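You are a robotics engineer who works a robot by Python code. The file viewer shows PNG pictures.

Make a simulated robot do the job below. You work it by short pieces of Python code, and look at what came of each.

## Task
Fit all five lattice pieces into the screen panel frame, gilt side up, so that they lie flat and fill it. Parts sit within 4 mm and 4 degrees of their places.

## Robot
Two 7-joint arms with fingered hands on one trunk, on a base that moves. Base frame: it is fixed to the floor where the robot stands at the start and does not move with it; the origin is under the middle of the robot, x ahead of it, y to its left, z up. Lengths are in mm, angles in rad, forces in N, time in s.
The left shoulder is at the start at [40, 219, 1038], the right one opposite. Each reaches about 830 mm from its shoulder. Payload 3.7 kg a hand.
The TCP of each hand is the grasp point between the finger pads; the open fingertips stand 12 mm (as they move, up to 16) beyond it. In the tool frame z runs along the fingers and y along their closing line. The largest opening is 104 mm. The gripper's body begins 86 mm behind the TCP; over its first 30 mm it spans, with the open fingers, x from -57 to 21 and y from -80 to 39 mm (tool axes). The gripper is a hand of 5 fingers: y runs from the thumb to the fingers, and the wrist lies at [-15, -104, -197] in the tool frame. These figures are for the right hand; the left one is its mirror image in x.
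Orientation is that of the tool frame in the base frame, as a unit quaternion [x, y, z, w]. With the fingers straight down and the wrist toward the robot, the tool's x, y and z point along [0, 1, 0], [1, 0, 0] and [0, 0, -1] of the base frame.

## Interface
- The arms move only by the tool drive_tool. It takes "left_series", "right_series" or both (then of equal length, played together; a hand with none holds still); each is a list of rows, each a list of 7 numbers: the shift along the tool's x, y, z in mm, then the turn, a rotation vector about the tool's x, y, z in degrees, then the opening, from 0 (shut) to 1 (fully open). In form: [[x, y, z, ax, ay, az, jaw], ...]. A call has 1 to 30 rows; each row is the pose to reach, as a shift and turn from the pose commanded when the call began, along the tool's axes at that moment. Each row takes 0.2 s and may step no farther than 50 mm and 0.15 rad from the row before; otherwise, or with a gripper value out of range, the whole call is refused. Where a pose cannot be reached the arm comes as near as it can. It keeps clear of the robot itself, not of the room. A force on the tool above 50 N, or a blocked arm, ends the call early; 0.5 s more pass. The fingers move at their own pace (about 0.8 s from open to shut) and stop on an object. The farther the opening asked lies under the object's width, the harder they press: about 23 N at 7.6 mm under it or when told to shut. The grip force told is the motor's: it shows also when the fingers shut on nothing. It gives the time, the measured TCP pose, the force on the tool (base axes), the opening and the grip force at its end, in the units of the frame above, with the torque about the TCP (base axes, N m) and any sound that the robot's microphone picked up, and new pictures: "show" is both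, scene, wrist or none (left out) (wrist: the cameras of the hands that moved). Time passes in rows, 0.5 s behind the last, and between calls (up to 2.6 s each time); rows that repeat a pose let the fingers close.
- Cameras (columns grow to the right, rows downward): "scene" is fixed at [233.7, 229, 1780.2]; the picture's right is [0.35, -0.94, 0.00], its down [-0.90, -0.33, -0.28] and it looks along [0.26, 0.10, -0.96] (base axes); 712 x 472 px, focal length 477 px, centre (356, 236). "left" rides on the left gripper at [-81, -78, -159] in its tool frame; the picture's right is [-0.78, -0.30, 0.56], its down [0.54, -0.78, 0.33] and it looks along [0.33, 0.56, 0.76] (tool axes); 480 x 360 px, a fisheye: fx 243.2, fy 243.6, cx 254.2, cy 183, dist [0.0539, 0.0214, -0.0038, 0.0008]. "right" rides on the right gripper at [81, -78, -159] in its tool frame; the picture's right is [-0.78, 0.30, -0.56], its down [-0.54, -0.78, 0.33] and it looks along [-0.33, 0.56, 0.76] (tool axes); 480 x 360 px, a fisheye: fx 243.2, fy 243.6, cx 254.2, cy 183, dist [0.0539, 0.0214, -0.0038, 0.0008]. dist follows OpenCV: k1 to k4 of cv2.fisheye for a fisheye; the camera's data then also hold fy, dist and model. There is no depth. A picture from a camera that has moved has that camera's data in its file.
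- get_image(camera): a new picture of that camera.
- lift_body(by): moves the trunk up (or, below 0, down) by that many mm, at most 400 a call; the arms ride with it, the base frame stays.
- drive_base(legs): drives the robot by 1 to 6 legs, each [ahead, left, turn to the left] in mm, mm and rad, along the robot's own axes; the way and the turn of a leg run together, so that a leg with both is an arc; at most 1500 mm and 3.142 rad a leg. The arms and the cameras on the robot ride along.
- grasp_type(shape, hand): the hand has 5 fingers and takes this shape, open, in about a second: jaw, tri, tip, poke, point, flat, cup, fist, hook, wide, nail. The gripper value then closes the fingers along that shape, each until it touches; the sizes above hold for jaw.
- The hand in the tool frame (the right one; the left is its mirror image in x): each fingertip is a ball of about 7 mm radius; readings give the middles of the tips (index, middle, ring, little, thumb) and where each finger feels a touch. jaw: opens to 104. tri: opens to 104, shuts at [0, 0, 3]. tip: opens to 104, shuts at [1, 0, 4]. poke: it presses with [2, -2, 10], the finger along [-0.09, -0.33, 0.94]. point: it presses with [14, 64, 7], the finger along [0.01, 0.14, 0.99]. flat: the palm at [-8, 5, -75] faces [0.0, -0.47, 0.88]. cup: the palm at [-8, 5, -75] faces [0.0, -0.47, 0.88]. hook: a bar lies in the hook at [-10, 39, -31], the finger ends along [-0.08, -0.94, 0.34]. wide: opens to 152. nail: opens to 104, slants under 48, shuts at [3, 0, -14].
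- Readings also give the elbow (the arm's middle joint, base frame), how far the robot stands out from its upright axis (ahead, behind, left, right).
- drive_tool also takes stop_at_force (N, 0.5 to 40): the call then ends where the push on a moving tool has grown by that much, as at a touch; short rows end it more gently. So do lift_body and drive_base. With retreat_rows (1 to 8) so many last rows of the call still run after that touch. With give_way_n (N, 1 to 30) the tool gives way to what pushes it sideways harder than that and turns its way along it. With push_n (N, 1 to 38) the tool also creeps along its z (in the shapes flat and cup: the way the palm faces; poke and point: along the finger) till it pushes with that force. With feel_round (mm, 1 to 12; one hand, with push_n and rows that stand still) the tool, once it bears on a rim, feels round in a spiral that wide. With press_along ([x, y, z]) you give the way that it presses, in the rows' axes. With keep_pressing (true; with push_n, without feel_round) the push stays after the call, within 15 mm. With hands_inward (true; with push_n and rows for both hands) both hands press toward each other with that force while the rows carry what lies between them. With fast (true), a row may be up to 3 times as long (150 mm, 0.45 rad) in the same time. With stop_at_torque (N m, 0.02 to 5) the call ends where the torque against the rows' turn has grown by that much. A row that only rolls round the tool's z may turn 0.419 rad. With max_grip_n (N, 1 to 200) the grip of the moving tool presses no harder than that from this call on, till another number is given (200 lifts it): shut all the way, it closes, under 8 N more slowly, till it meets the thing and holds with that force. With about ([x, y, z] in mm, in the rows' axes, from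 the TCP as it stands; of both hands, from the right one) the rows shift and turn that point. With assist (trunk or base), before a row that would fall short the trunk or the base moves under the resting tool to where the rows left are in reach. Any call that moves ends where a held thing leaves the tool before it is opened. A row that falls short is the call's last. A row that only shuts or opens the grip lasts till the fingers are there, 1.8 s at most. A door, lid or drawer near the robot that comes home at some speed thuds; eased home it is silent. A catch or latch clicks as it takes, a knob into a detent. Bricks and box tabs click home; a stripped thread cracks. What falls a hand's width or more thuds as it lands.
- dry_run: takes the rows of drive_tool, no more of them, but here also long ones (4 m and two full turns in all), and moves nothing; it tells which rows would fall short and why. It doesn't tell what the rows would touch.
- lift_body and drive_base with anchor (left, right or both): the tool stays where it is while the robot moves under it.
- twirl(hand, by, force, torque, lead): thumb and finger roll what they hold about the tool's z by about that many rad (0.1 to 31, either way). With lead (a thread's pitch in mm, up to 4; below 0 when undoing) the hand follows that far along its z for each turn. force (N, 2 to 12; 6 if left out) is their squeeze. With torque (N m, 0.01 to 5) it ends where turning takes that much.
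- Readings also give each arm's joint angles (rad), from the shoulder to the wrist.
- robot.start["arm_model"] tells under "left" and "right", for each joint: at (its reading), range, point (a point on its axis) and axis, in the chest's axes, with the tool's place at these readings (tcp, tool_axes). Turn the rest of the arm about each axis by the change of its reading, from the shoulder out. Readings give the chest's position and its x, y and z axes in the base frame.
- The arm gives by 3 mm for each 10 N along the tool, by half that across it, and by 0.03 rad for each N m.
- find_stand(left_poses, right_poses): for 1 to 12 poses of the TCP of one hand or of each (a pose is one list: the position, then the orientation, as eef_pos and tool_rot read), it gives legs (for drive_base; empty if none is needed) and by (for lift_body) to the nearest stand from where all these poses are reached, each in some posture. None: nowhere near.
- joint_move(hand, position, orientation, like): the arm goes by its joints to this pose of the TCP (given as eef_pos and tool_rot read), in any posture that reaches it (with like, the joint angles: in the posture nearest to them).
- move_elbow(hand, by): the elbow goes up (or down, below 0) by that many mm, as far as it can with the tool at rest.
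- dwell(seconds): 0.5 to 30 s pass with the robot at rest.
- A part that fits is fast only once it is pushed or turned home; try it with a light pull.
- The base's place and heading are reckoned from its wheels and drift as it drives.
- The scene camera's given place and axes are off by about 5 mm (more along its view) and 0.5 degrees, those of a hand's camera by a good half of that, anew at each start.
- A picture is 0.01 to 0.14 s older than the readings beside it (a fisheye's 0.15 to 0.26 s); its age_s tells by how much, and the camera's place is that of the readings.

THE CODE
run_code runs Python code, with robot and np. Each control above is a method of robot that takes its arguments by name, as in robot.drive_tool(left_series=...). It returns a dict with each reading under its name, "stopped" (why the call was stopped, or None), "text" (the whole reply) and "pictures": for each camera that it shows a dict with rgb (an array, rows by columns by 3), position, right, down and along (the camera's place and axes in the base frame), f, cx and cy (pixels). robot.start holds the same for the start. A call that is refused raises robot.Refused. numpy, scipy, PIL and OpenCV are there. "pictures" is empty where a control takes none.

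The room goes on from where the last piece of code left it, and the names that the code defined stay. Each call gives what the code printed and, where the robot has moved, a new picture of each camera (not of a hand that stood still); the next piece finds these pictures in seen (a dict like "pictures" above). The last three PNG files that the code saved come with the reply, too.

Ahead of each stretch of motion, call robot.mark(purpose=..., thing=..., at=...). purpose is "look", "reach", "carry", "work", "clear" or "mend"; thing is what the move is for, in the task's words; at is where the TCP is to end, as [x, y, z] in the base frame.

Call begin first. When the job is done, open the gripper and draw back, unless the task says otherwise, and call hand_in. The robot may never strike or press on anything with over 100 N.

Request:
begin()

```text
The code runs in /workdir/runs/start0.
time: 0.0
left_eef_pos: [321.5, 496.6, 1077.4]
left_tool_rot: [0.707, 0.707, -0.001, 0.0]
left_ft_force: [-0.4, -0.6, -0.4]
left_moment: [0.02, 0.01, -0.02]
left_finger_gap: 103.5
left_finger_force: 0.1
left_shape: jaw
left_fingertips: [[-5.6, 58.2, 3.2], [11.1, 58.7, 4.2], [28.0, 60.7, 0.6], [42.7, 57.4, -19.6], [-0.1, -59.0, 1.9]]
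left_joint angles: [0.01, 1.506, 0.962, 1.789, 1.59, -1.899, 0.173]
left_elbow: [54.5, 539.1, 1035.6]
right_eef_pos: [426.0, 21.8, 1000.0]
right_tool_rot: [0.707, 0.707, 0.0, 0.0]
right_ft_force: [0.3, 0.2, -0.5]
right_moment: [0.05, 0.01, 0.01]
right_finger_gap: 103.6
right_finger_force: 0.2
right_shape: jaw
right_fingertips: [[5.7, 56.9, 2.7], [-11.0, 58.8, 3.9], [-27.2, 59.5, 0.1], [-43.0, 56.9, -18.8], [-0.2, -58.9, 1.7]]
right_joint angles: [1.667, 0.187, -1.121, 1.878, 1.108, -2.009, 1.461]
right_elbow: [351.6, -261.5, 1078.1]
trunk travel left (down, up): [-275.0, 196.0]
robot x, y, heading: [-0.6, 1.4, 0.002]
stands out: [502.0, 409.0, 595.0, 323.0]
chest position: [0.7, 2.8, 1037.2]
chest axes: [[1.0, 0.0, -0.0007], [0.0, 1.0, -0.0023], [0.0007, 0.0023, 1.0]]
at 0 s; pictures: scene, right, left
```

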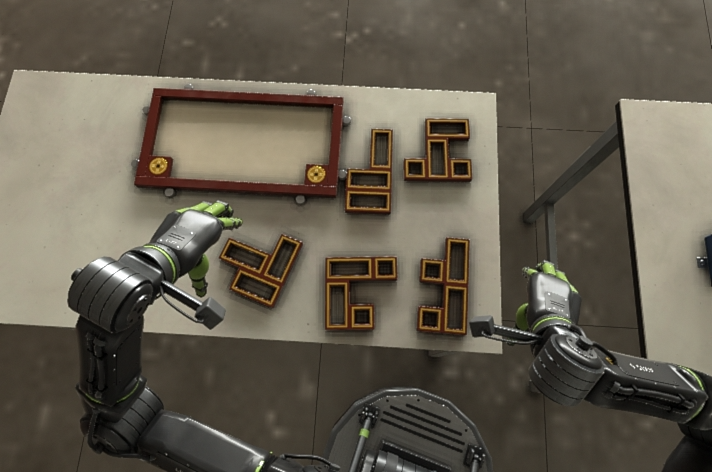

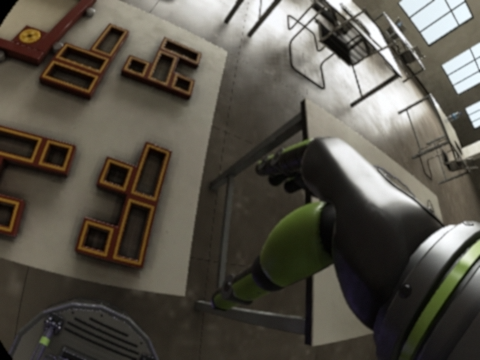

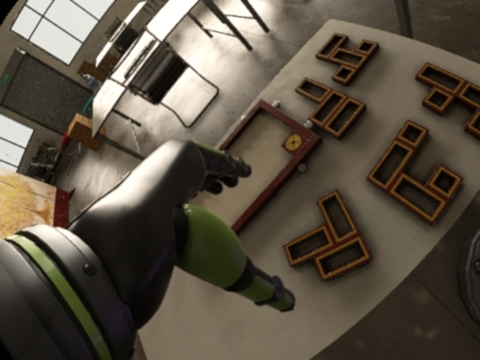

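```python
import numpy as np, cv2, json
from PIL import Image
S=robot.start
print(S.keys())
for k,v in S['pictures'].items():
    print(k,{a:(b if a!='rgb' else b.shape) for a,b in v.items()})
print(S['arm_model'])
im=S['pictures']['scene']['rgb']
Image.fromarray(im[60:350,120:510]).resize((1560,1160),Image.LANCZOS).save('a.png')
Image.fromarray(S['pictures']['left']['rgb']).resize((1440,1080),Image.LANCZOS).save('b.png')
Image.fromarray(S['pictures']['right']['rgb']).resize((1440,1080),Image.LANCZOS).save('c.png')
```

```text
dict_keys(['stopped', 'text', 'time', 'left_eef_pos', 'left_tool_rot', 'left_ft_force', 'left_moment', 'left_finger_gap', 'left_finger_force', 'left_shape', 'left_fingertips', 'left_joint angles', 'left_elbow', 'right_eef_pos', 'right_tool_rot', 'right_ft_force', 'right_moment', 'right_finger_gap', 'right_finger_force', 'right_shape', 'right_fingertips', 'right_joint angles', 'right_elbow', 'trunk travel left (down, up)', 'robot x, y, heading', 'stands out', 'chest position', 'chest axes', 'pictures', 'arm_model'])
scene {'position': array([ 233.7,  229. , 1780.2]), 'right': array([ 0.3486, -0.9373,  0.    ]), 'down': array([-0.8993, -0.3344, -0.2819]), 'along': array([ 0.2643,  0.0983, -0.9594]), 'f': 477.0, 'cx': 356.0, 'cy': 236.0, 'age_s': 0.123, 'rgb': (472, 712, 3)}
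right {'position': array([ 347.6,  103.3, 1160. ]), 'right': array([ 0.2952, -0.7761,  0.5573]), 'down': array([-0.7772, -0.5342, -0.3323]), 'along': array([ 0.5556, -0.335 , -0.7609]), 'f': 243.2, 'cx': 254.2, 'cy': 183.0, 'fy': 243.6, 'dist': array([ 0.0539,  0.0214, -0.0038,  0.0008]), 'model': 'fisheye', 'age_s': 0.199, 'rgb': (360, 480, 3)}
left {'position': array([ 240.7,  415.9, 1237.2]), 'right': array([-0.2953, -0.7761, -0.5571]), 'down': array([-0.7764,  0.5349, -0.3335]), 'along': array([ 0.5568,  0.334 , -0.7605]), 'f': 243.2, 'cx': 254.2, 'cy': 183.0, 'fy': 243.6, 'dist': array([ 0.0539,  0.0214, -0.0038,  0.0008]), 'model': 'fisheye', 'age_s': 0.211, 'rgb': (360, 480, 3)}
{'left': {'at': [0.01117, 1.5057, 0.96098, 1.78966, 1.58965, -1.89962, 0.17349], 'range': [[-1.15192, 2.96706], [-0.40143, 2.56563], [-2.56563, 2.56563], [0.03491, 2.51327], [-2.86234, 2.86234], [-2.00713, 2.00713], [-3.00197, 3.00197]], 'point': [[39.3, 148.3, 1.0], [39.3, 216.8, 1.1], [39.4, 311.8, -4.9], [50.8, 534.4, -2.3], [104.7, 538.5, 76.8], [214.1, 505.3, 239.8], [247.3, 505.5, 195.9]], 'axis': [[0.0, -1.0, -0.0023], [0.9999, 0.0, 0.0118], [-0.0008, -0.998, 0.0628], [0.8265, -0.036, -0.5618], [-0.5494, 0.1665, -0.8188], [-0.1386, -0.9845, -0.1072], [-0.6024, -0.0021, 0.7982]], 'slides': [False, False, False, False, False, False, False], 'tcp': [318.7, 490.9, 42.6], 'tool_axes': [[0.0008, 1.0, 0.0033], [1.0, -0.0009, 0.0008], [0.0008, 0.0033, -1.0]]}, 'right': {'at': [1.66661, 0.18727, -1.11998, 1.87815, 1.10828, -2.00975, 1.46119], 'range': [[-1.15192, 2.96706], [-0.40143, 2.56563], [-2.56563, 2.56563], [0.03491, 2.51327], [-2.86234, 2.86234], [-2.00713, 2.00713], [-3.00197, 3.00197]], 'point': [[39.3, -153.0, 0.3], [39.3, -221.5, 0.1], [132.4, -239.2, 9.1], [352.0, -262.9, 39.0],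 [354.8, -177.0, 81.2], [319.6, 1.9, 161.3], [352.7, 2.0, 117.4]], 'axis': [[0.0, -1.0, -0.0023], [0.0963, 0.0023, -0.9954], [0.978, -0.1863, 0.0942], [-0.1674, -0.4301, 0.8871], [-0.1769, 0.8983, 0.4022], [0.7933, -0.1117, 0.5985], [0.6025, 0.0029, -0.7981]], 'slides': [False, False, False, False, False, False, False], 'tcp': [424.2, 17.6, -35.8], 'tool_axes': [[0.0001, 1.0, 0.0037], [1.0, -0.0001, 0.0009], [0.0009, 0.0037, -1.0]]}}
at 0 s; pictures: a.png, b.png, c.png
```

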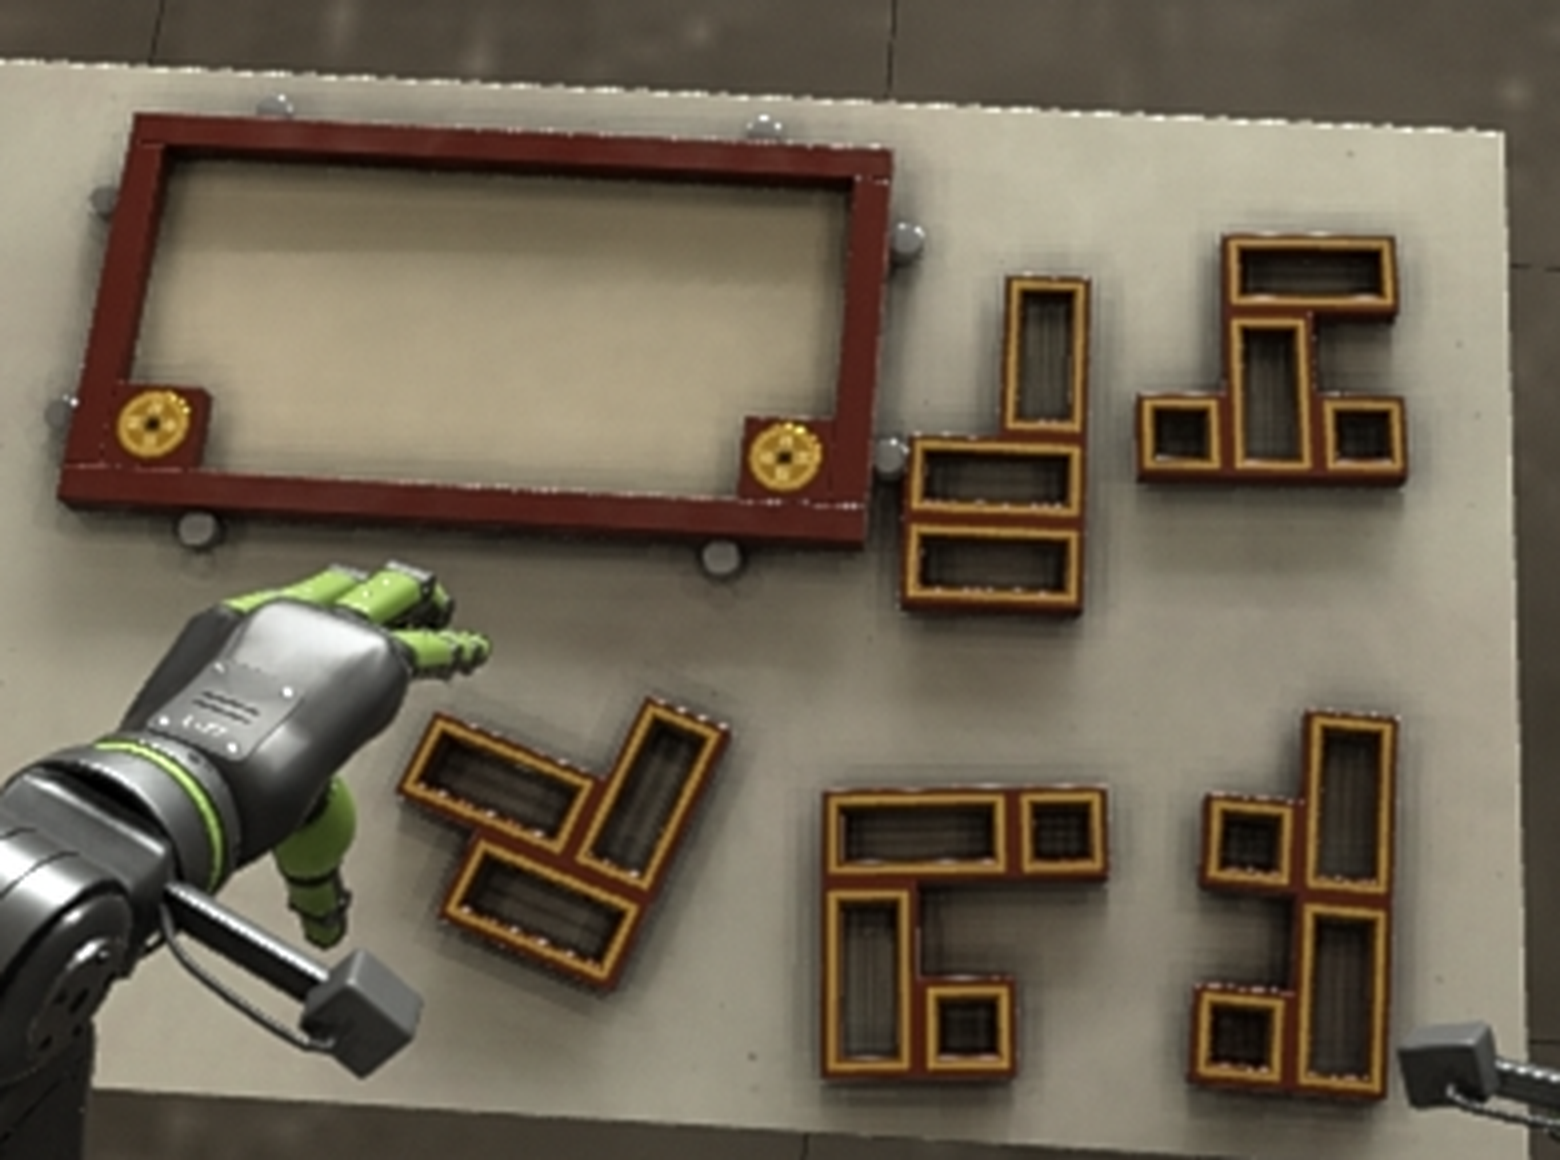

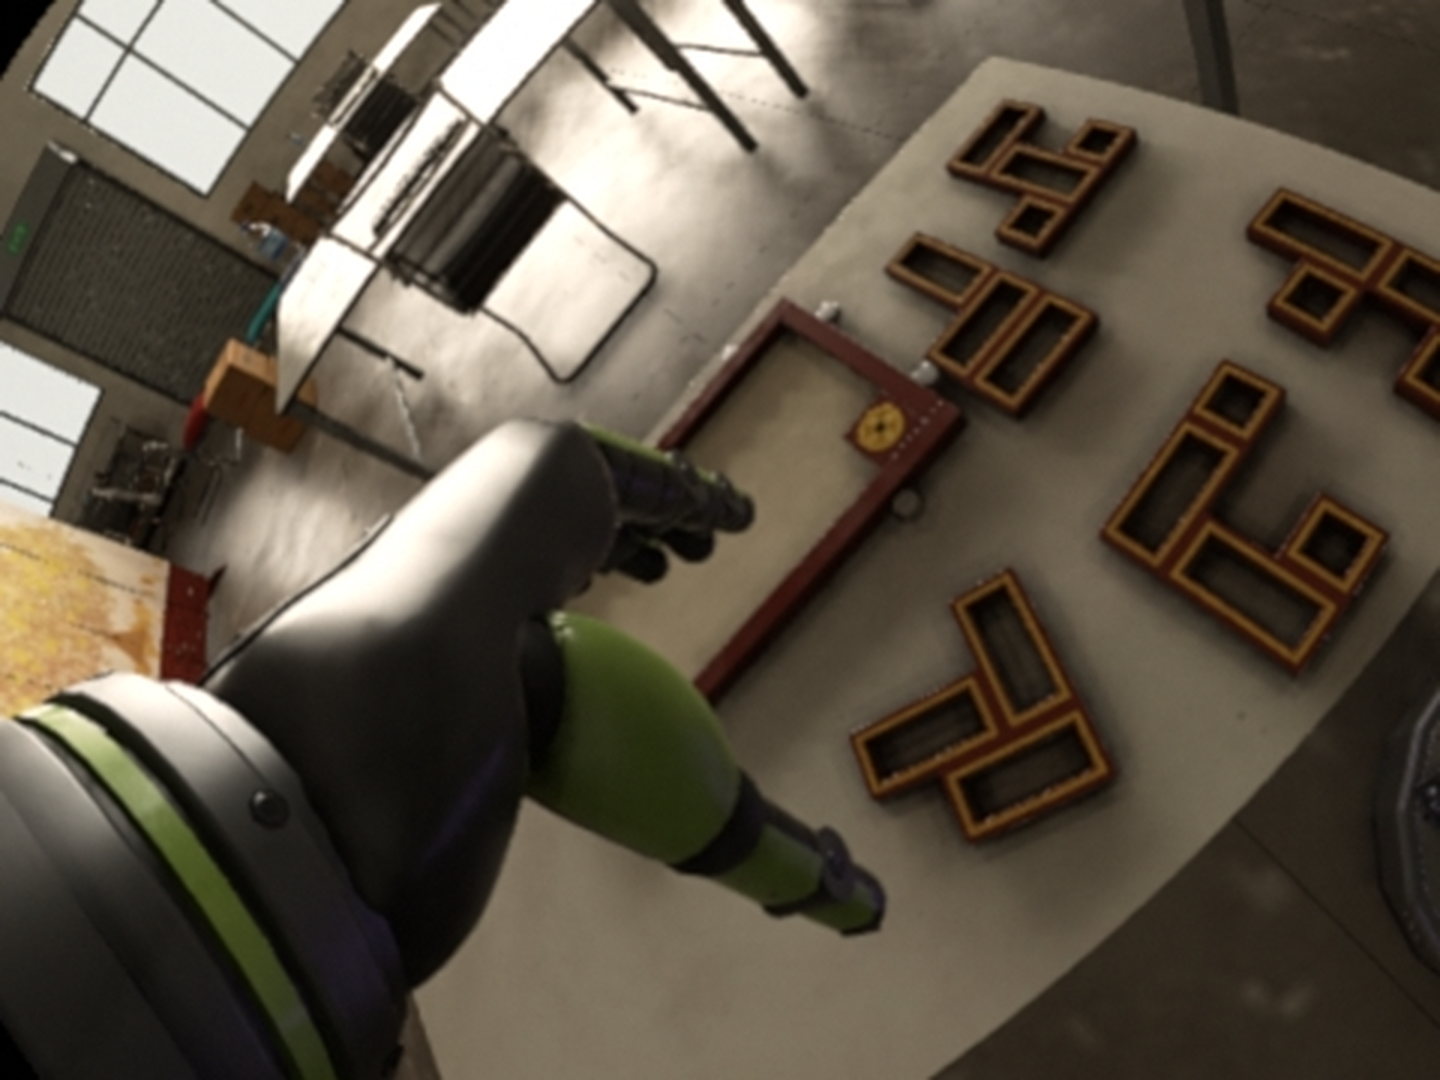

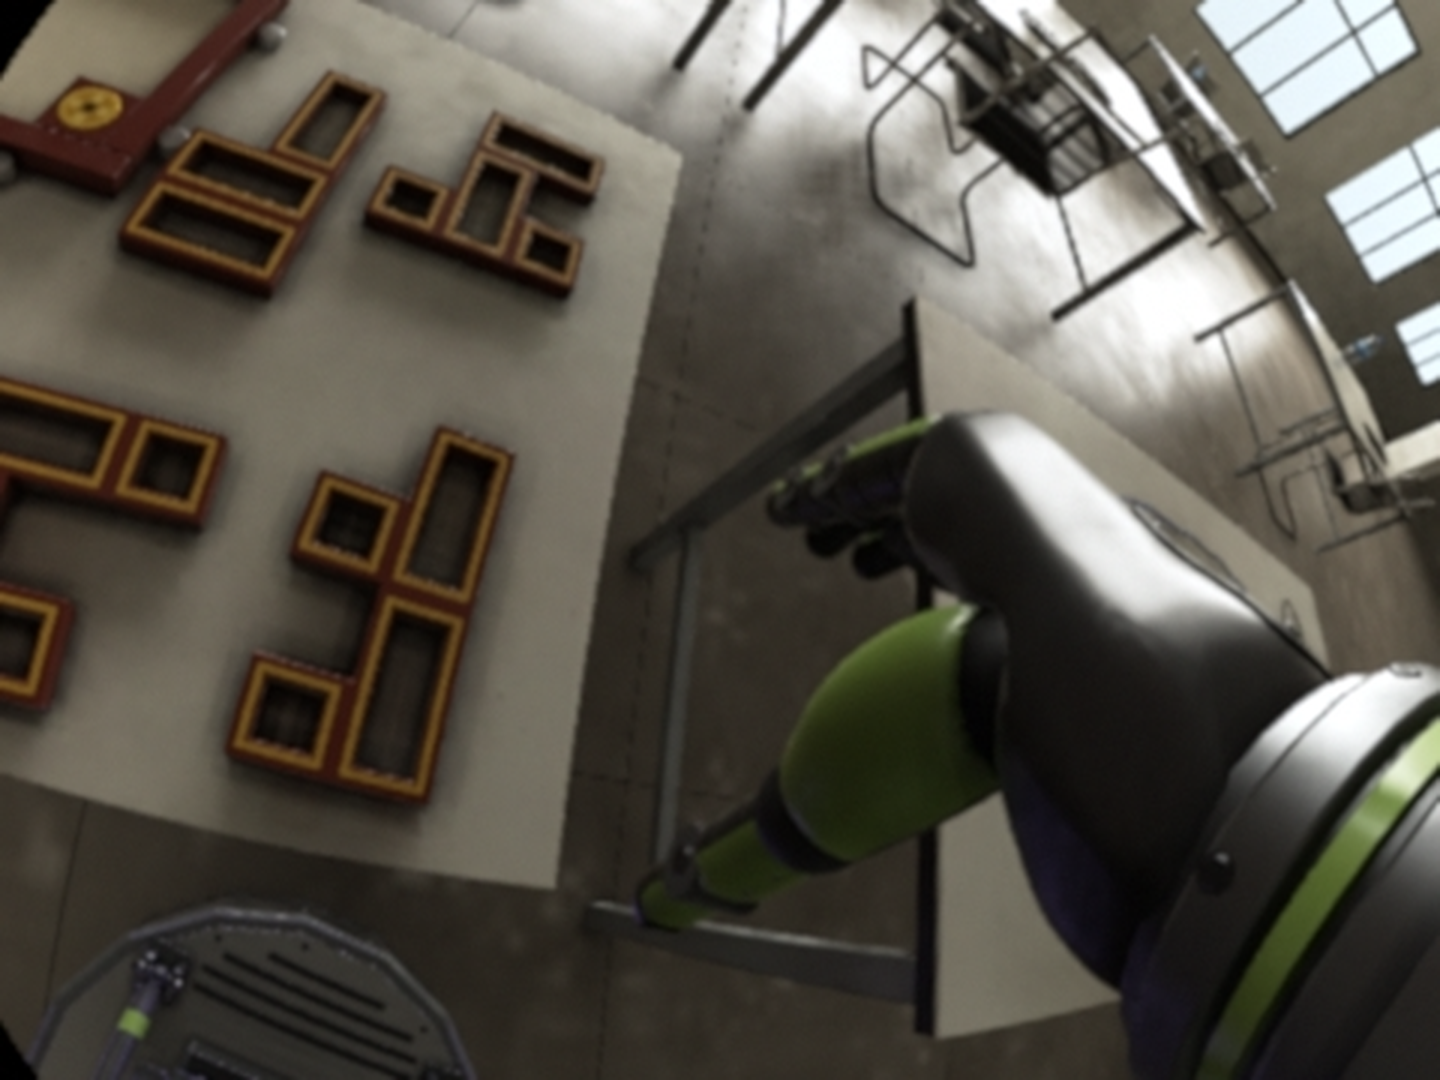

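```python
from scipy.optimize import least_squares
from scipy.spatial.transform import Rotation as Rot
def camR(c):
    R=np.array([c['right'],c['down'],c['along']],float)
    u,s,vt=np.linalg.svd(R); return u@vt
def proj(c,P):
    P=np.atleast_2d(np.array(P,float)); q=(P-np.array(c['position']))@camR(c).T
    if c.get('model')=='fisheye':
        r=np.hypot(q[:,0],q[:,1]); th=np.arctan2(r,q[:,2]); k=c['dist']
        td=th*(1+k[0]*th**2+k[1]*th**4+k[2]*th**6+k[3]*th**8)
        s=td/np.maximum(r,1e-9)
        return np.c_[c['f']*q[:,0]*s+c['cx'],c['fy']*q[:,1]*s+c['cy']]
    return np.c_[c['f']*q[:,0]/q[:,2]+c['cx'],c['f']*q[:,1]/q[:,2]+c['cy']]
def ray(c,uv):
    uv=np.atleast_2d(np.array(uv,float))
    if c.get('model')=='fisheye':
        x=(uv[:,0]-c['cx'])/c['f']; y=(uv[:,1]-c['cy'])/c['fy']; td=np.hypot(x,y); th=td.copy(); k=c['dist']
        for i in range(20):
            f=th*(1+k[0]*th**2+k[1]*th**4+k[2]*th**6+k[3]*th**8)-td
            df=1+3*k[0]*th**2+5*k[1]*th**4+7*k[2]*th**6+9*k[3]*th**8
            th-=f/df
        s=np.sin(th)/np.maximum(td,1e-9); d=np.c_[x*s,y*s,np.cos(th)]
    else:
        d=np.c_[(uv[:,0]-c['cx'])/c['f'],(uv[:,1]-c['cy'])/c['f'],np.ones(len(uv))]
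        d/=np.linalg.norm(d,axis=1)[:,None]
    return d@camR(c)
def onz(c,uv,z):
    d=ray(c,uv); p=np.array(c['position']); t=(z-p[2])/d[:,2]; return p+d*t[:,None]
def tri(obs):
    A=np.zeros((3,3));b=np.zeros(3)
    for c,uv in obs:
        d=ray(c,uv)[0];M=np.eye(3)-np.outer(d,d);A+=M;b+=M@np.array(c['position'])
    P=np.linalg.solve(A,b)
    return P,[np.round(proj(c,P)[0]-np.array(uv),1) for c,uv in obs]
P0=S['pictures']; sc=P0['scene'];lc=P0['left'];rc=P0['right']
sa=lambda x,y:((x+.5)/4-.5+120,(y+.5)/4-.5+60)
h3=lambda x,y:((x+.5)/3-.5,(y+.5)/3-.5)
for name,o in {
 'rosette':[(sc,sa(785,456)),(lc,h3(881,428)),(rc,h3(90,107))],
 'tablecorner':[(sc,sa(1503,131)),(lc,h3(990,57)),(rc,h3(683,155))],
 'D tr':[(sc,sa(1102,792)),(lc,h3(1226,365)),(rc,h3(222,440))],
 'E tr':[(sc,sa(1393,718)),(rc,h3(510,457))],
 'A br':[(sc,sa(1077,602)),(lc,h3(1091,313)),(rc,h3(270,278))],
 'B br':[(sc,sa(1401,470)),(lc,h3(1129,127)),(rc,h3(566,281))],
 'C br':[(sc,sa(607,982)),(lc,h3(1107,773))],
 'D bl':[(sc,sa(830,1070)),(lc,h3(1295,664))],
 'table near corner':[(sc,(502,352)),(rc,h3(556,887))],
}.items(): print(name,*tri(o))
```

```text
rosette [612.82449964 477.41003968 778.63147712] [array([-4.1,  0.1]), array([ 1.5, -2.2]), array([1.6, 0.8])]
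tablecorner [988.949722   148.10376314 745.46386736] [array([-2.8, -1.5]), array([ 1.2, -0.5]), array([0.9, 0.8])]
D tr [491.72210681 243.44807766 769.47245495] [array([-4.1,  0.5]), array([ 0.6, -1.8]), array([3.2, 0.9])]
E tr [588.02694584 104.54165796 767.36580332] [array([-3.1,  0.7]), array([ 3.7, -0. ])]
A br [590.91294568 292.09448078 772.19368545] [array([-3.7, -0.1]), array([ 1.1, -1.3]), array([2.5, 0.7])]
B br [732.79883957 145.2419509  771.00574976] [array([-3.6, -0.7]), array([1.1, 0.1]), array([3.1, 0.4])]
C br [314.86982148 473.35883419 648.19311706] [array([0. , 0.2]), array([-0.2, -0.1])]
D bl [306.09201171 323.65195216 723.19810113] [array([-0.2,  1. ]), array([-0.7, -0.8])]
table near corner [377.82501262 -28.93405632 776.45535627] [array([-3.3,  1.2]), array([ 4.2, -1.1])]
at 0 s; pictures: none, as the robot has not moved
```

```python
def topview(c,z,x0,x1,y0,y1,s=2.0,grid=True):
    # image: up = +x, left = +y
    W=int((y1-y0)*s);H=int((x1-x0)*s)
    cc,rr=np.meshgrid(np.arange(W),np.arange(H))
    P=np.c_[(x1-rr/s).ravel(),(y1-cc/s).ravel(),np.full(W*H,z)]
    uv=proj(c,P).astype(np.float32)
    out=cv2.remap(c['rgb'],uv[:,0].reshape(H,W),uv[:,1].reshape(H,W),cv2.INTER_CUBIC)
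    if grid:
        out=out.copy()
        for x in range(int(np.ceil(x0/50)*50),int(x1),50):
            r=int((x1-x)*s); cv2.line(out,(0,r),(12,r),(0,255,255),1); cv2.putText(out,str(x),(14,r+4),0,0.4,(0,255,255),1)
        for y in range(int(np.ceil(y0/50)*50),int(y1),50):
            q=int((y1-y)*s); cv2.line(out,(q,0),(q,12),(0,255,255),1); cv2.putText(out,str(y),(q-10,24),0,0.4,(0,255,255),1)
    return out
Image.fromarray(topview(sc,770,150,1050,-80,1000,1.4)).save('a.png')
```

```text
at 0 s; pictures: a.png
```

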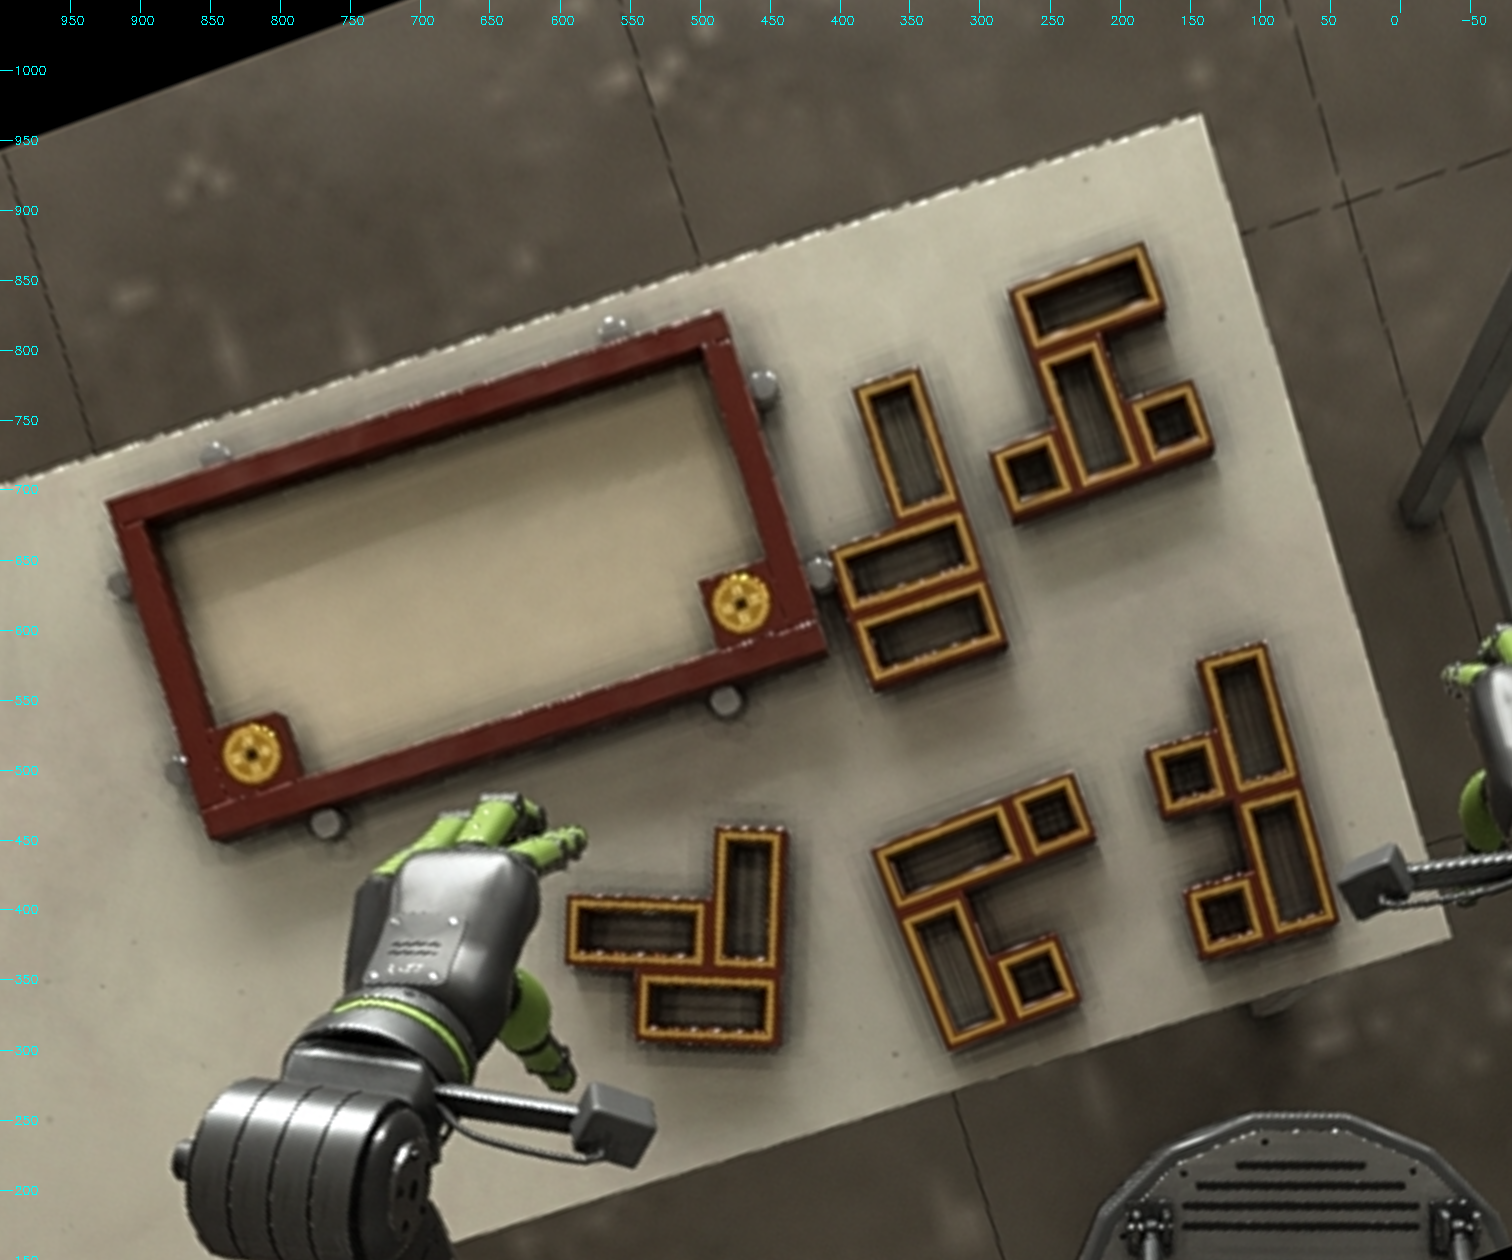

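```python
# piece coordinates: (u right, v up) as seen from above
def cells(rows): 
    n=len(rows); return [(i,n-1-j) for j,r in enumerate(rows) for i,ch in enumerate(r) if ch!='.']
PCS={'A':['.a','.a','bb','cc'],'B':['.aa','.b.','cbd'],'C':['..a','bba','.cc'],'D':['aab','c..','cd.'],'E':['.a','ba','.c','dc']}
board={(i,j) for i in range(8) for j in range(4)}-{(0,0),(7,0)}
def rotc(cs,k):
    for _ in range(k): cs=[(-y,x) for x,y in cs]
    return cs
def solve(flip=False):
    pl={}
    for n,r in PCS.items():
        L=[];seen_=set()
        for f in ([0,1] if flip else [0]):
          for k in range(4):
            cs=rotc([((-x if f else x),y) for x,y in cells(r)],k)
            for dx in range(-5,12):
                for dy in range(-5,9):
                    s=frozenset((x+dx,y+dy) for x,y in cs)
                    if s<=board and s not in seen_: seen_.add(s);L.append((s,k,dx,dy,f))
        pl[n]=L
    out=[]
    def rec(rem,names,cur):
        if not names: out.append(dict(cur));return
        c=min(rem)
        for n in names:
            for p in pl[n]:
                if c in p[0] and p[0]<=rem: rec(rem-p[0],[m for m in names if m!=n],cur+[(n,p)])
    rec(frozenset(board),list(PCS),[])
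    return out
sols=solve()
print(len(sols),len(solve(True)))
for s in sols:
    g=[['#']*8 for _ in range(4)]
    for n,p in s.items():
        for x,y in p[0]: g[3-y][x]=n
    print('\n'.join(''.join(r) for r in g),{n:p[1:] for n,p in s.items()})
ims={c:[robot.get_image(camera=c) for i in range(4)] for c in ['scene','left','right']}
print(ims['scene'][0].keys())
for c in ims:
    a=np.array([r['pictures'][c]['rgb'] for r in ims[c]],float); print(c,a.std(0).mean(), ims[c][0]['pictures'][c]['position'])
```

```text
1 2
BAAAADDD
BBBAADCD
BEBECCCD
#EEEECC# {'B': (3, 0, 3, 0), 'E': (3, 1, 1, 0), 'A': (1, 4, 2, 0), 'C': (0, 4, 0, 0), 'D': (3, 5, 3, 0)}
dict_keys(['stopped', 'text', 'taken', 'pictures'])
scene 0.6445661534114988 [ 233.7  229.  1780.2]
left 2.1453779120062237 [ 240.7  415.9 1237.2]
right 1.519363232229094 [ 347.6  103.3 1160. ]
at 0 s; pictures: none, as the robot has not moved
```

```python
def avgpic(rs,c):
    p=dict(rs[0]['pictures'][c]); p['rgb']=np.mean([r['pictures'][c]['rgb'] for r in rs],0).round().astype(np.uint8); return p
A0={c:avgpic(ims[c],c) for c in ims}
def crop(im,x0,y0,x1,y1,s,name,g=1.0):
    a=cv2.resize(im[y0:y1,x0:x1],None,fx=s,fy=s,interpolation=cv2.INTER_CUBIC)
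    if g!=1: a=(255*(a/255.)**g).astype(np.uint8)
    Image.fromarray(a).save(name)
crop(A0['right']['rgb'],0,0,230,290,5,'a.png',0.65)
crop(A0['left']['rgb'],200,20,480,290,5,'b.png',0.65)
crop(A0['scene']['rgb'],125,70,400,225,6,'c.png',0.65)
```

```text
at 0 s; pictures: a.png, b.png, c.png
```

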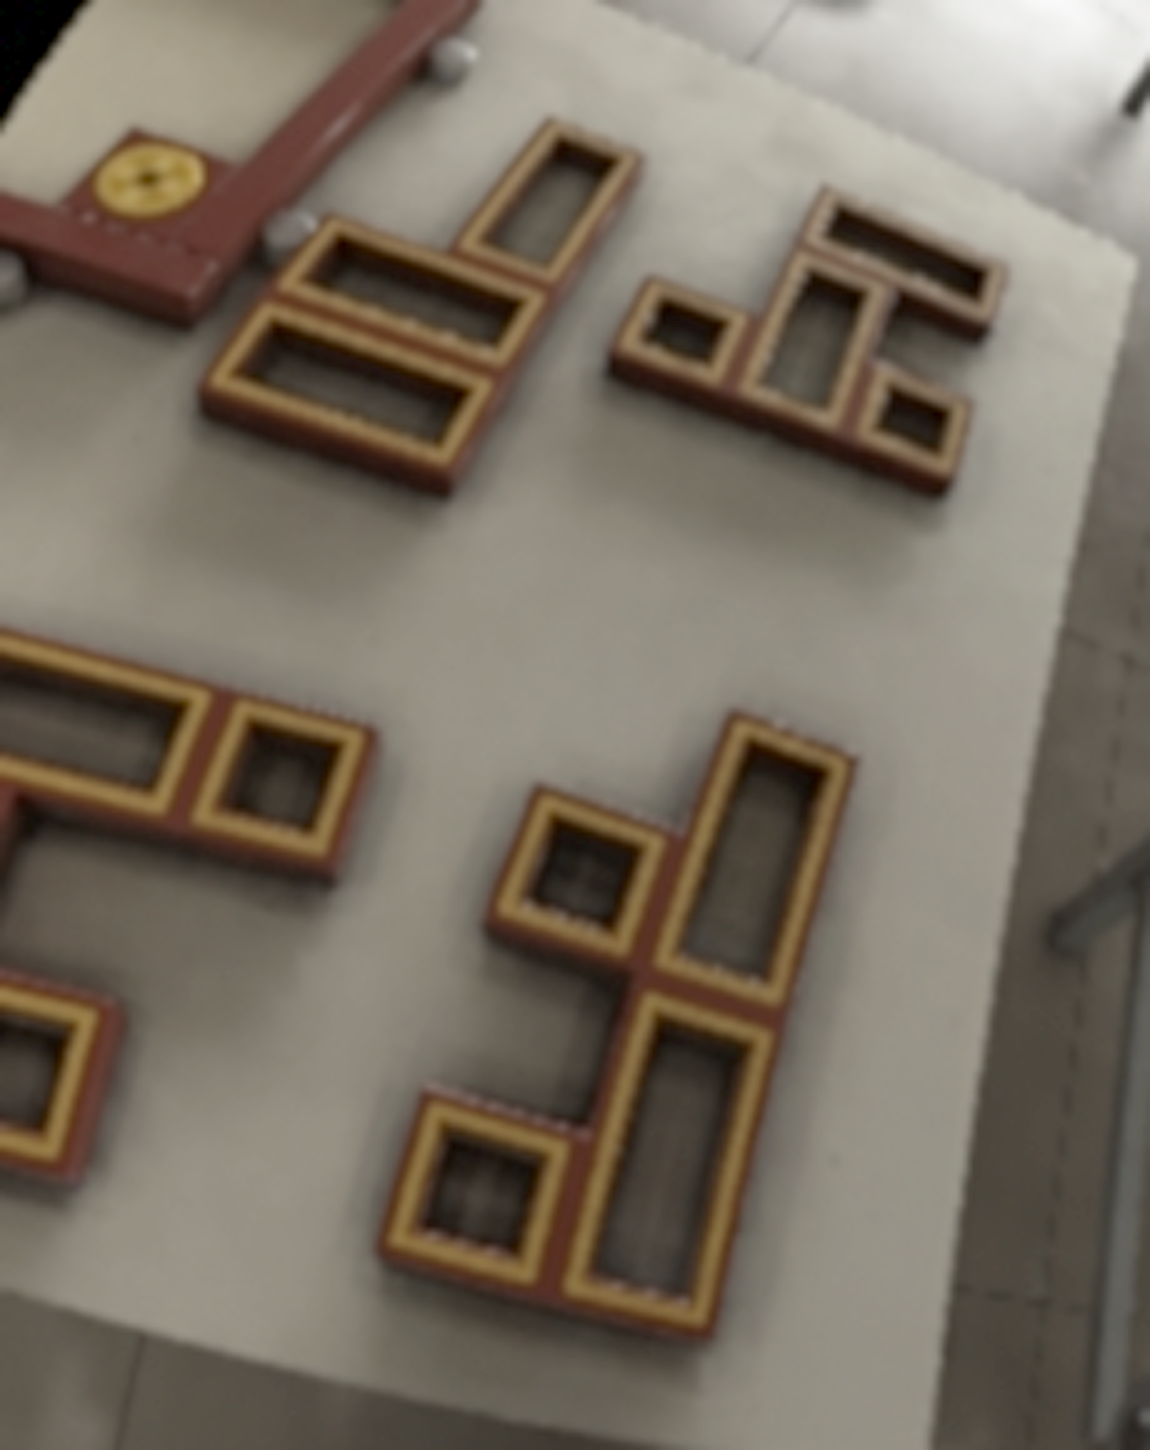

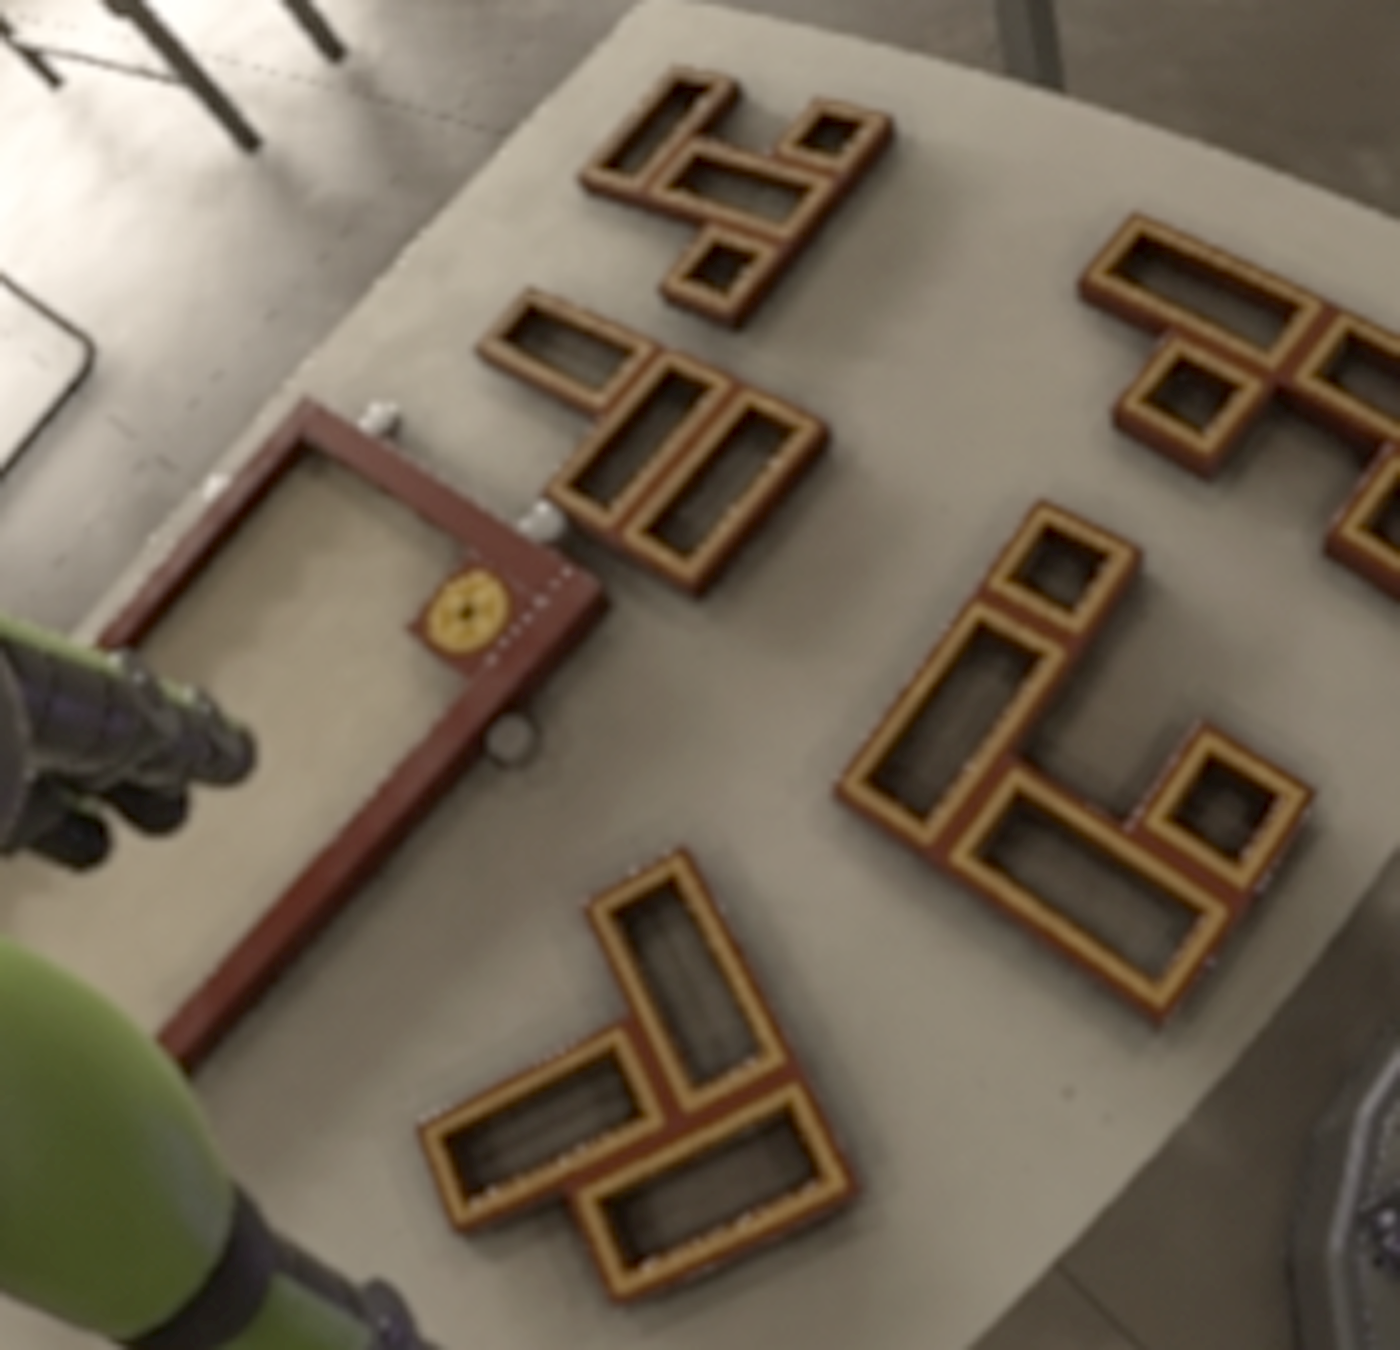

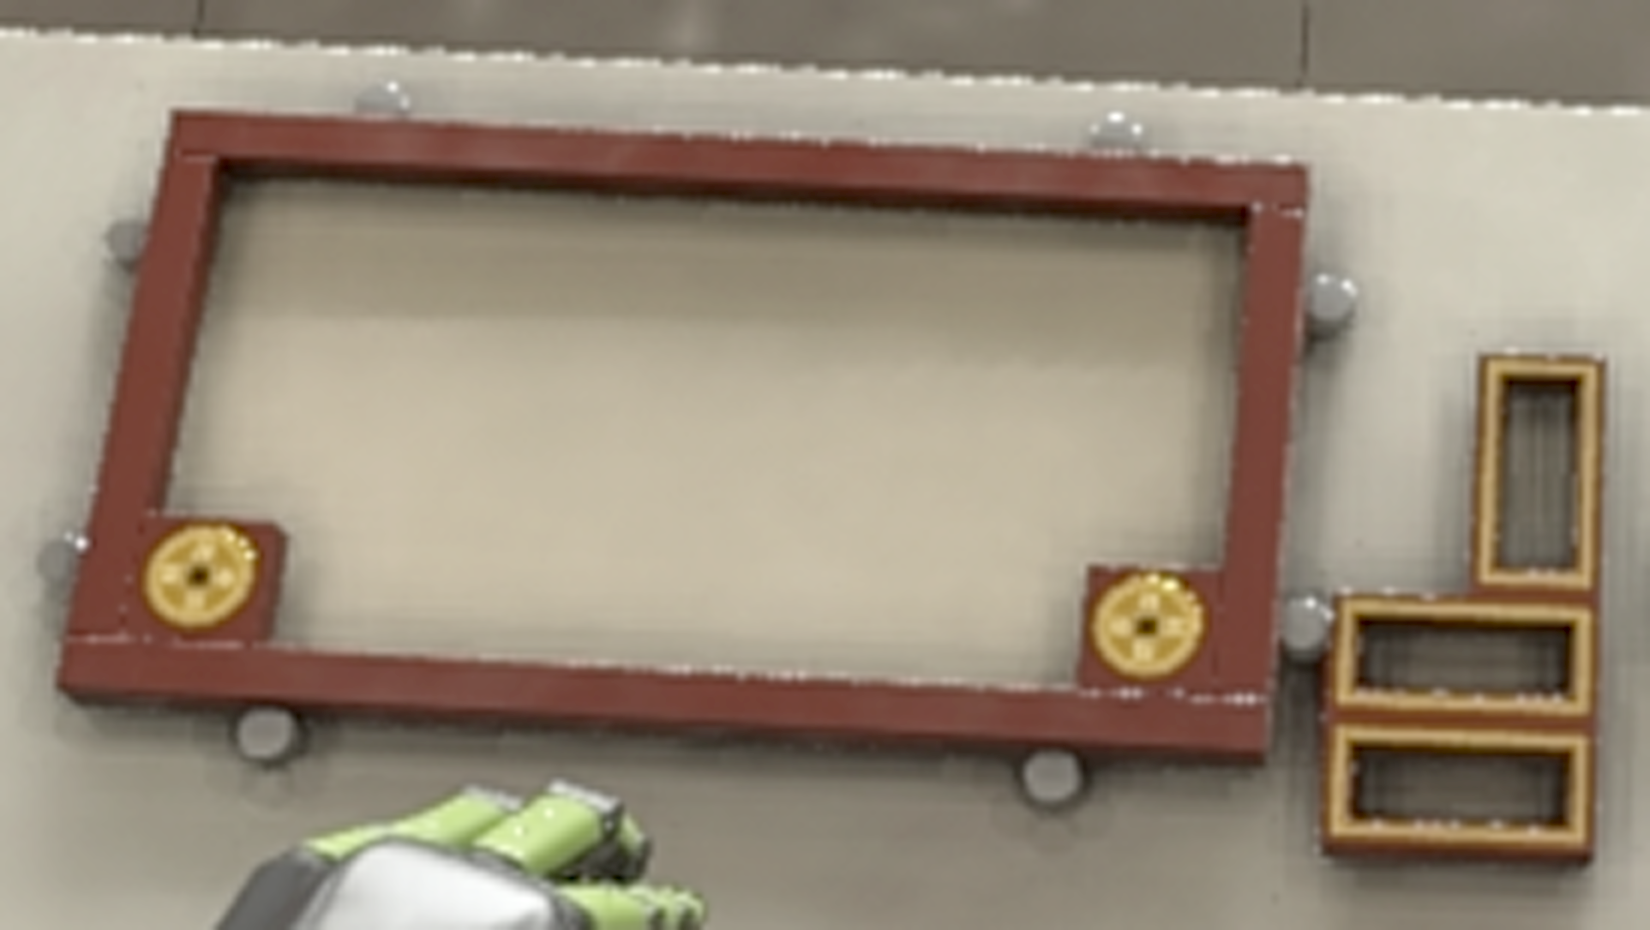

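```python
from scipy.ndimage import map_coordinates, gaussian_filter, gaussian_filter1d
def boxes(n):
    r=PCS[n];N=len(r);d={}
    for j,row in enumerate(r):
        for i,ch in enumerate(row):
            if ch!='.': d.setdefault(ch,[]).append((i,N-1-j))
    return {k:(min(x for x,y in v),min(y for x,y in v),max(x for x,y in v)+1,max(y for x,y in v)+1) for k,v in d.items()}
BX={n:boxes(n) for n in PCS}
def samples(n,step=0.125):
    # returns rows: (cx,cy, nx,ny(inward), internal flag)
    cs=set(cells(PCS[n]));out=[]
    for k,(x0,y0,x1,y1) in BX[n].items():
        for (a,b,nn) in [((x0,y0),(x1,y0),(0,1)),((x0,y1),(x1,y1),(0,-1)),((x0,y0),(x0,y1),(1,0)),((x1,y0),(x1,y1),(-1,0))]:
            a=np.array(a,float);b=np.array(b,float);L=np.linalg.norm(b-a)
            for t in np.arange(0.25,L-0.24,step):
                p=a+(b-a)*t/L; o=p-0.5*np.array(nn)+1e-6
                out.append([*p,*nn,float((int(np.floor(o[0])),int(np.floor(o[1]))) in cs)])
    return np.array(out)
SM={n:samples(n) for n in PCS}
def R2(t): return np.array([[np.cos(t),-np.sin(t)],[np.sin(t),np.cos(t)]])
def Rz(t): return Rot.from_euler('z',t).as_matrix()
def goldness(rgb):
    a=rgb.astype(float); return a[...,1]*1.0+0.0*a[...,0]-0.9*a[...,2]
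def corr(c,d):
    # d: 3 shift (camera axes, mm), 3 rotvec (camera axes, rad)
    R=camR(c); c2=dict(c); c2['position']=np.array(c['position'])+R.T@d[:3]
    Rn=(R.T@Rot.from_rotvec(d[3:]).as_matrix()).T
    c2['right'],c2['down'],c2['along']=Rn; return c2
def piece_pts(n,T,p,ins,insi=None):
    s=SM[n]; insi=ins if insi is None else insi
    q=s[:,:2]*p+s[:,2:4]*np.where(s[:,4:5]>0,insi,ins)
    P=np.c_[q,np.zeros(len(q))]@T[:3,:3].T+T[:3,3]; Nn=np.c_[s[:,2:4],np.zeros(len(q))]@T[:3,:3].T
    return P,Nn
def T2(x,y,th,z):
    T=np.eye(4);T[:3,:3]=Rz(th);T[:3,3]=[x,y,z];return T
def ridge(c,G,P,Nn,rng=4.5,minc=8):
    ts=np.arange(-rng-3,rng+3.01,0.25); Tn=np.cross(Nn,[0,0,1.]);
    acc=0
    for o in (-2,0,2):
        Q=(P[:,None,:]+ts[None,:,None]*Nn[:,None,:]+o*Tn[:,None,:]).reshape(-1,3); uv=proj(c,Q)
        acc=acc+map_coordinates(G,[uv[:,1],uv[:,0]],order=3,mode='nearest',prefilter=False).reshape(len(P),-1)/3
    acc=gaussian_filter1d(acc,3,axis=1)
    mid=acc[:,12:-12]; i=mid.argmax(1)+12; r=np.arange(len(P))
    a,b,cc=acc[r,i-1],acc[r,i],acc[r,i+1]; t=ts[i]+0.25*0.5*(a-cc)/np.minimum(a-2*b+cc,-1e-6)
    con=b-np.maximum(acc[r,np.maximum(i-16,0)],acc[r,np.minimum(i+16,len(ts)-1)])
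    uv=proj(c,P+t[:,None]*Nn); H,W=G.shape
    ok=(i>12)&(i<len(ts)-13)&(con>minc)&(uv[:,0]>3)&(uv[:,0]<W-4)&(uv[:,1]>3)&(uv[:,1]<H-4)
    ui=np.clip(uv.round().astype(int),0,[W-1,H-1]); col=c['rgb'][ui[:,1],ui[:,0]].astype(float)
    ok&=col[:,0]>col[:,1]*1.08
    return uv,ok,t
# initial poses from the top view (origin = lower left of the cell grid)
tv=lambda cx,cy:np.array([1050-cy/1.4,1000-cx/1.4])
def init(pa,ca,pb,cb):
    pa=tv(*pa);pb=tv(*pb);d=pb-pa;e=np.array(cb,float)-ca
    th=np.arctan2(d[1],d[0])-np.arctan2(e[1],e[0]); o=pa-R2(th)@(np.array(ca)*52.); return [o[0],o[1],th]
pose={'A':init((874,686),(0,0),(918,368),(2,4)),'B':init((1012,519),(0,0),(1143,242),(3,3)),'C':init((637,1041),(1,0),(787,826),(3,3)),
      'D':init((948,1051),(0,0),(1075,772),(3,3)),'E':init((1202,958),(0,0),(1266,642),(2,4))}
print(pose)
G0={c:goldness(A0[c]['rgb']) for c in A0}
CN=['scene','left','right'];PN=list(PCS)
x=np.r_[np.array([pose[n] for n in PN]).ravel(),770,52,5.5,5.5,np.zeros(18)]
def unpack(x): return {n:x[3*i:3*i+3] for i,n in enumerate(PN)},x[15],x[16],x[17],x[18],{c:x[19+6*i:25+6*i] for i,c in enumerate(CN)}
SIG={'scene':np.array([3,3,5,.006,.006,.006]),'left':np.array([2,2,2.5,.0035,.0035,.0035]),'right':np.array([2,2,2.5,.0035,.0035,.0035])}
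# first: per camera 2D fits at z=770
def fit2d(c,G,n,p0,z,p=52,ins=5.5,rngs=(7,5,3,3),free_scale=False):
    p0=np.r_[p0,p]
    for rng in rngs:
        P,Nn=piece_pts(n,T2(*p0[:3],z),p0[3],ins); uv,ok,t=ridge(c,G,P,Nn,rng)
        if ok.sum()<12: return p0,0,9
        W=onz(c,uv[ok],z)
        def f(q):
            P,Nn=piece_pts(n,T2(*q[:3],z),q[3],ins); return np.r_[((W-P[ok])*Nn[ok]).sum(1),(q[3]-p)*(0.01 if free_scale else 100)]
        r=least_squares(f,p0,loss='soft_l1',f_scale=0.5); p0=r.x
    return p0,ok.sum(),np.std(r.fun)
per={}
for c in CN:
    for n in PN:
        best=None
        offs=[(0,0)] if c=='scene' else [(a,b) for a in (-8,0,8) for b in (-16,-8,0,8,16)]
        for o in offs:
            r=fit2d(A0[c],G0[c],n,np.array(pose[n])+[*o,0],770,free_scale=True)
            if best is None or r[1]/(r[2]+.3)>best[1]/(best[2]+.3): best=r
        per[c,n]=best[0]; print(c,n,np.round(best[0],3),best[1],len(SM[n]),round(best[2],2))
```

```text
{'A': [np.float64(560.0), np.float64(375.71428571428567), np.float64(-1.2446405145514436)], 'B': [np.float64(679.2857142857142), np.float64(277.1428571428571), np.float64(-1.227151461275476)], 'C': [np.float64(307.52885413968687), np.float64(596.9883581002096), np.float64(-1.5919571889081015)], 'D': [np.float64(299.2857142857142), np.float64(322.8571428571428), np.float64(-1.2125656132753044)], 'E': [np.float64(365.71428571428567), np.float64(141.42857142857133), np.float64(-1.3069773628670804)]}
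scene A [560.452 377.858  -1.259  51.182] 108 108 0.85
scene B [680.726 277.439  -1.227  51.588] 112 112 0.75
scene C [309.451 598.694  -1.609  51.085] 108 108 0.65
scene D [299.94  323.51   -1.203  51.401] 112 112 0.73
scene E [365.949 142.211  -1.309  51.398] 112 112 0.72
left A [552.    359.714  -1.245  52.   ] 0 108 9
left B [671.286 261.143  -1.227  52.   ] 0 112 9
left C [301.473 612.969  -1.604  51.856] 107 108 0.74
left D [293.518 333.645  -1.197  51.902] 111 112 0.78
left E [372.335 154.223  -1.303  52.425] 22 112 0.17
right A [556.313 392.734  -1.268  51.149] 75 108 0.66
right B [671.286 261.143  -1.227  52.   ] 0 112 9
right C [299.529 580.988  -1.592  52.   ] 0 108 9
right D [298.081 338.142  -1.208  50.183] 37 112 0.2
right E [357.716 154.904  -1.312  51.948] 112 112 0.75
at 0 s; pictures: none, as the robot has not moved
```

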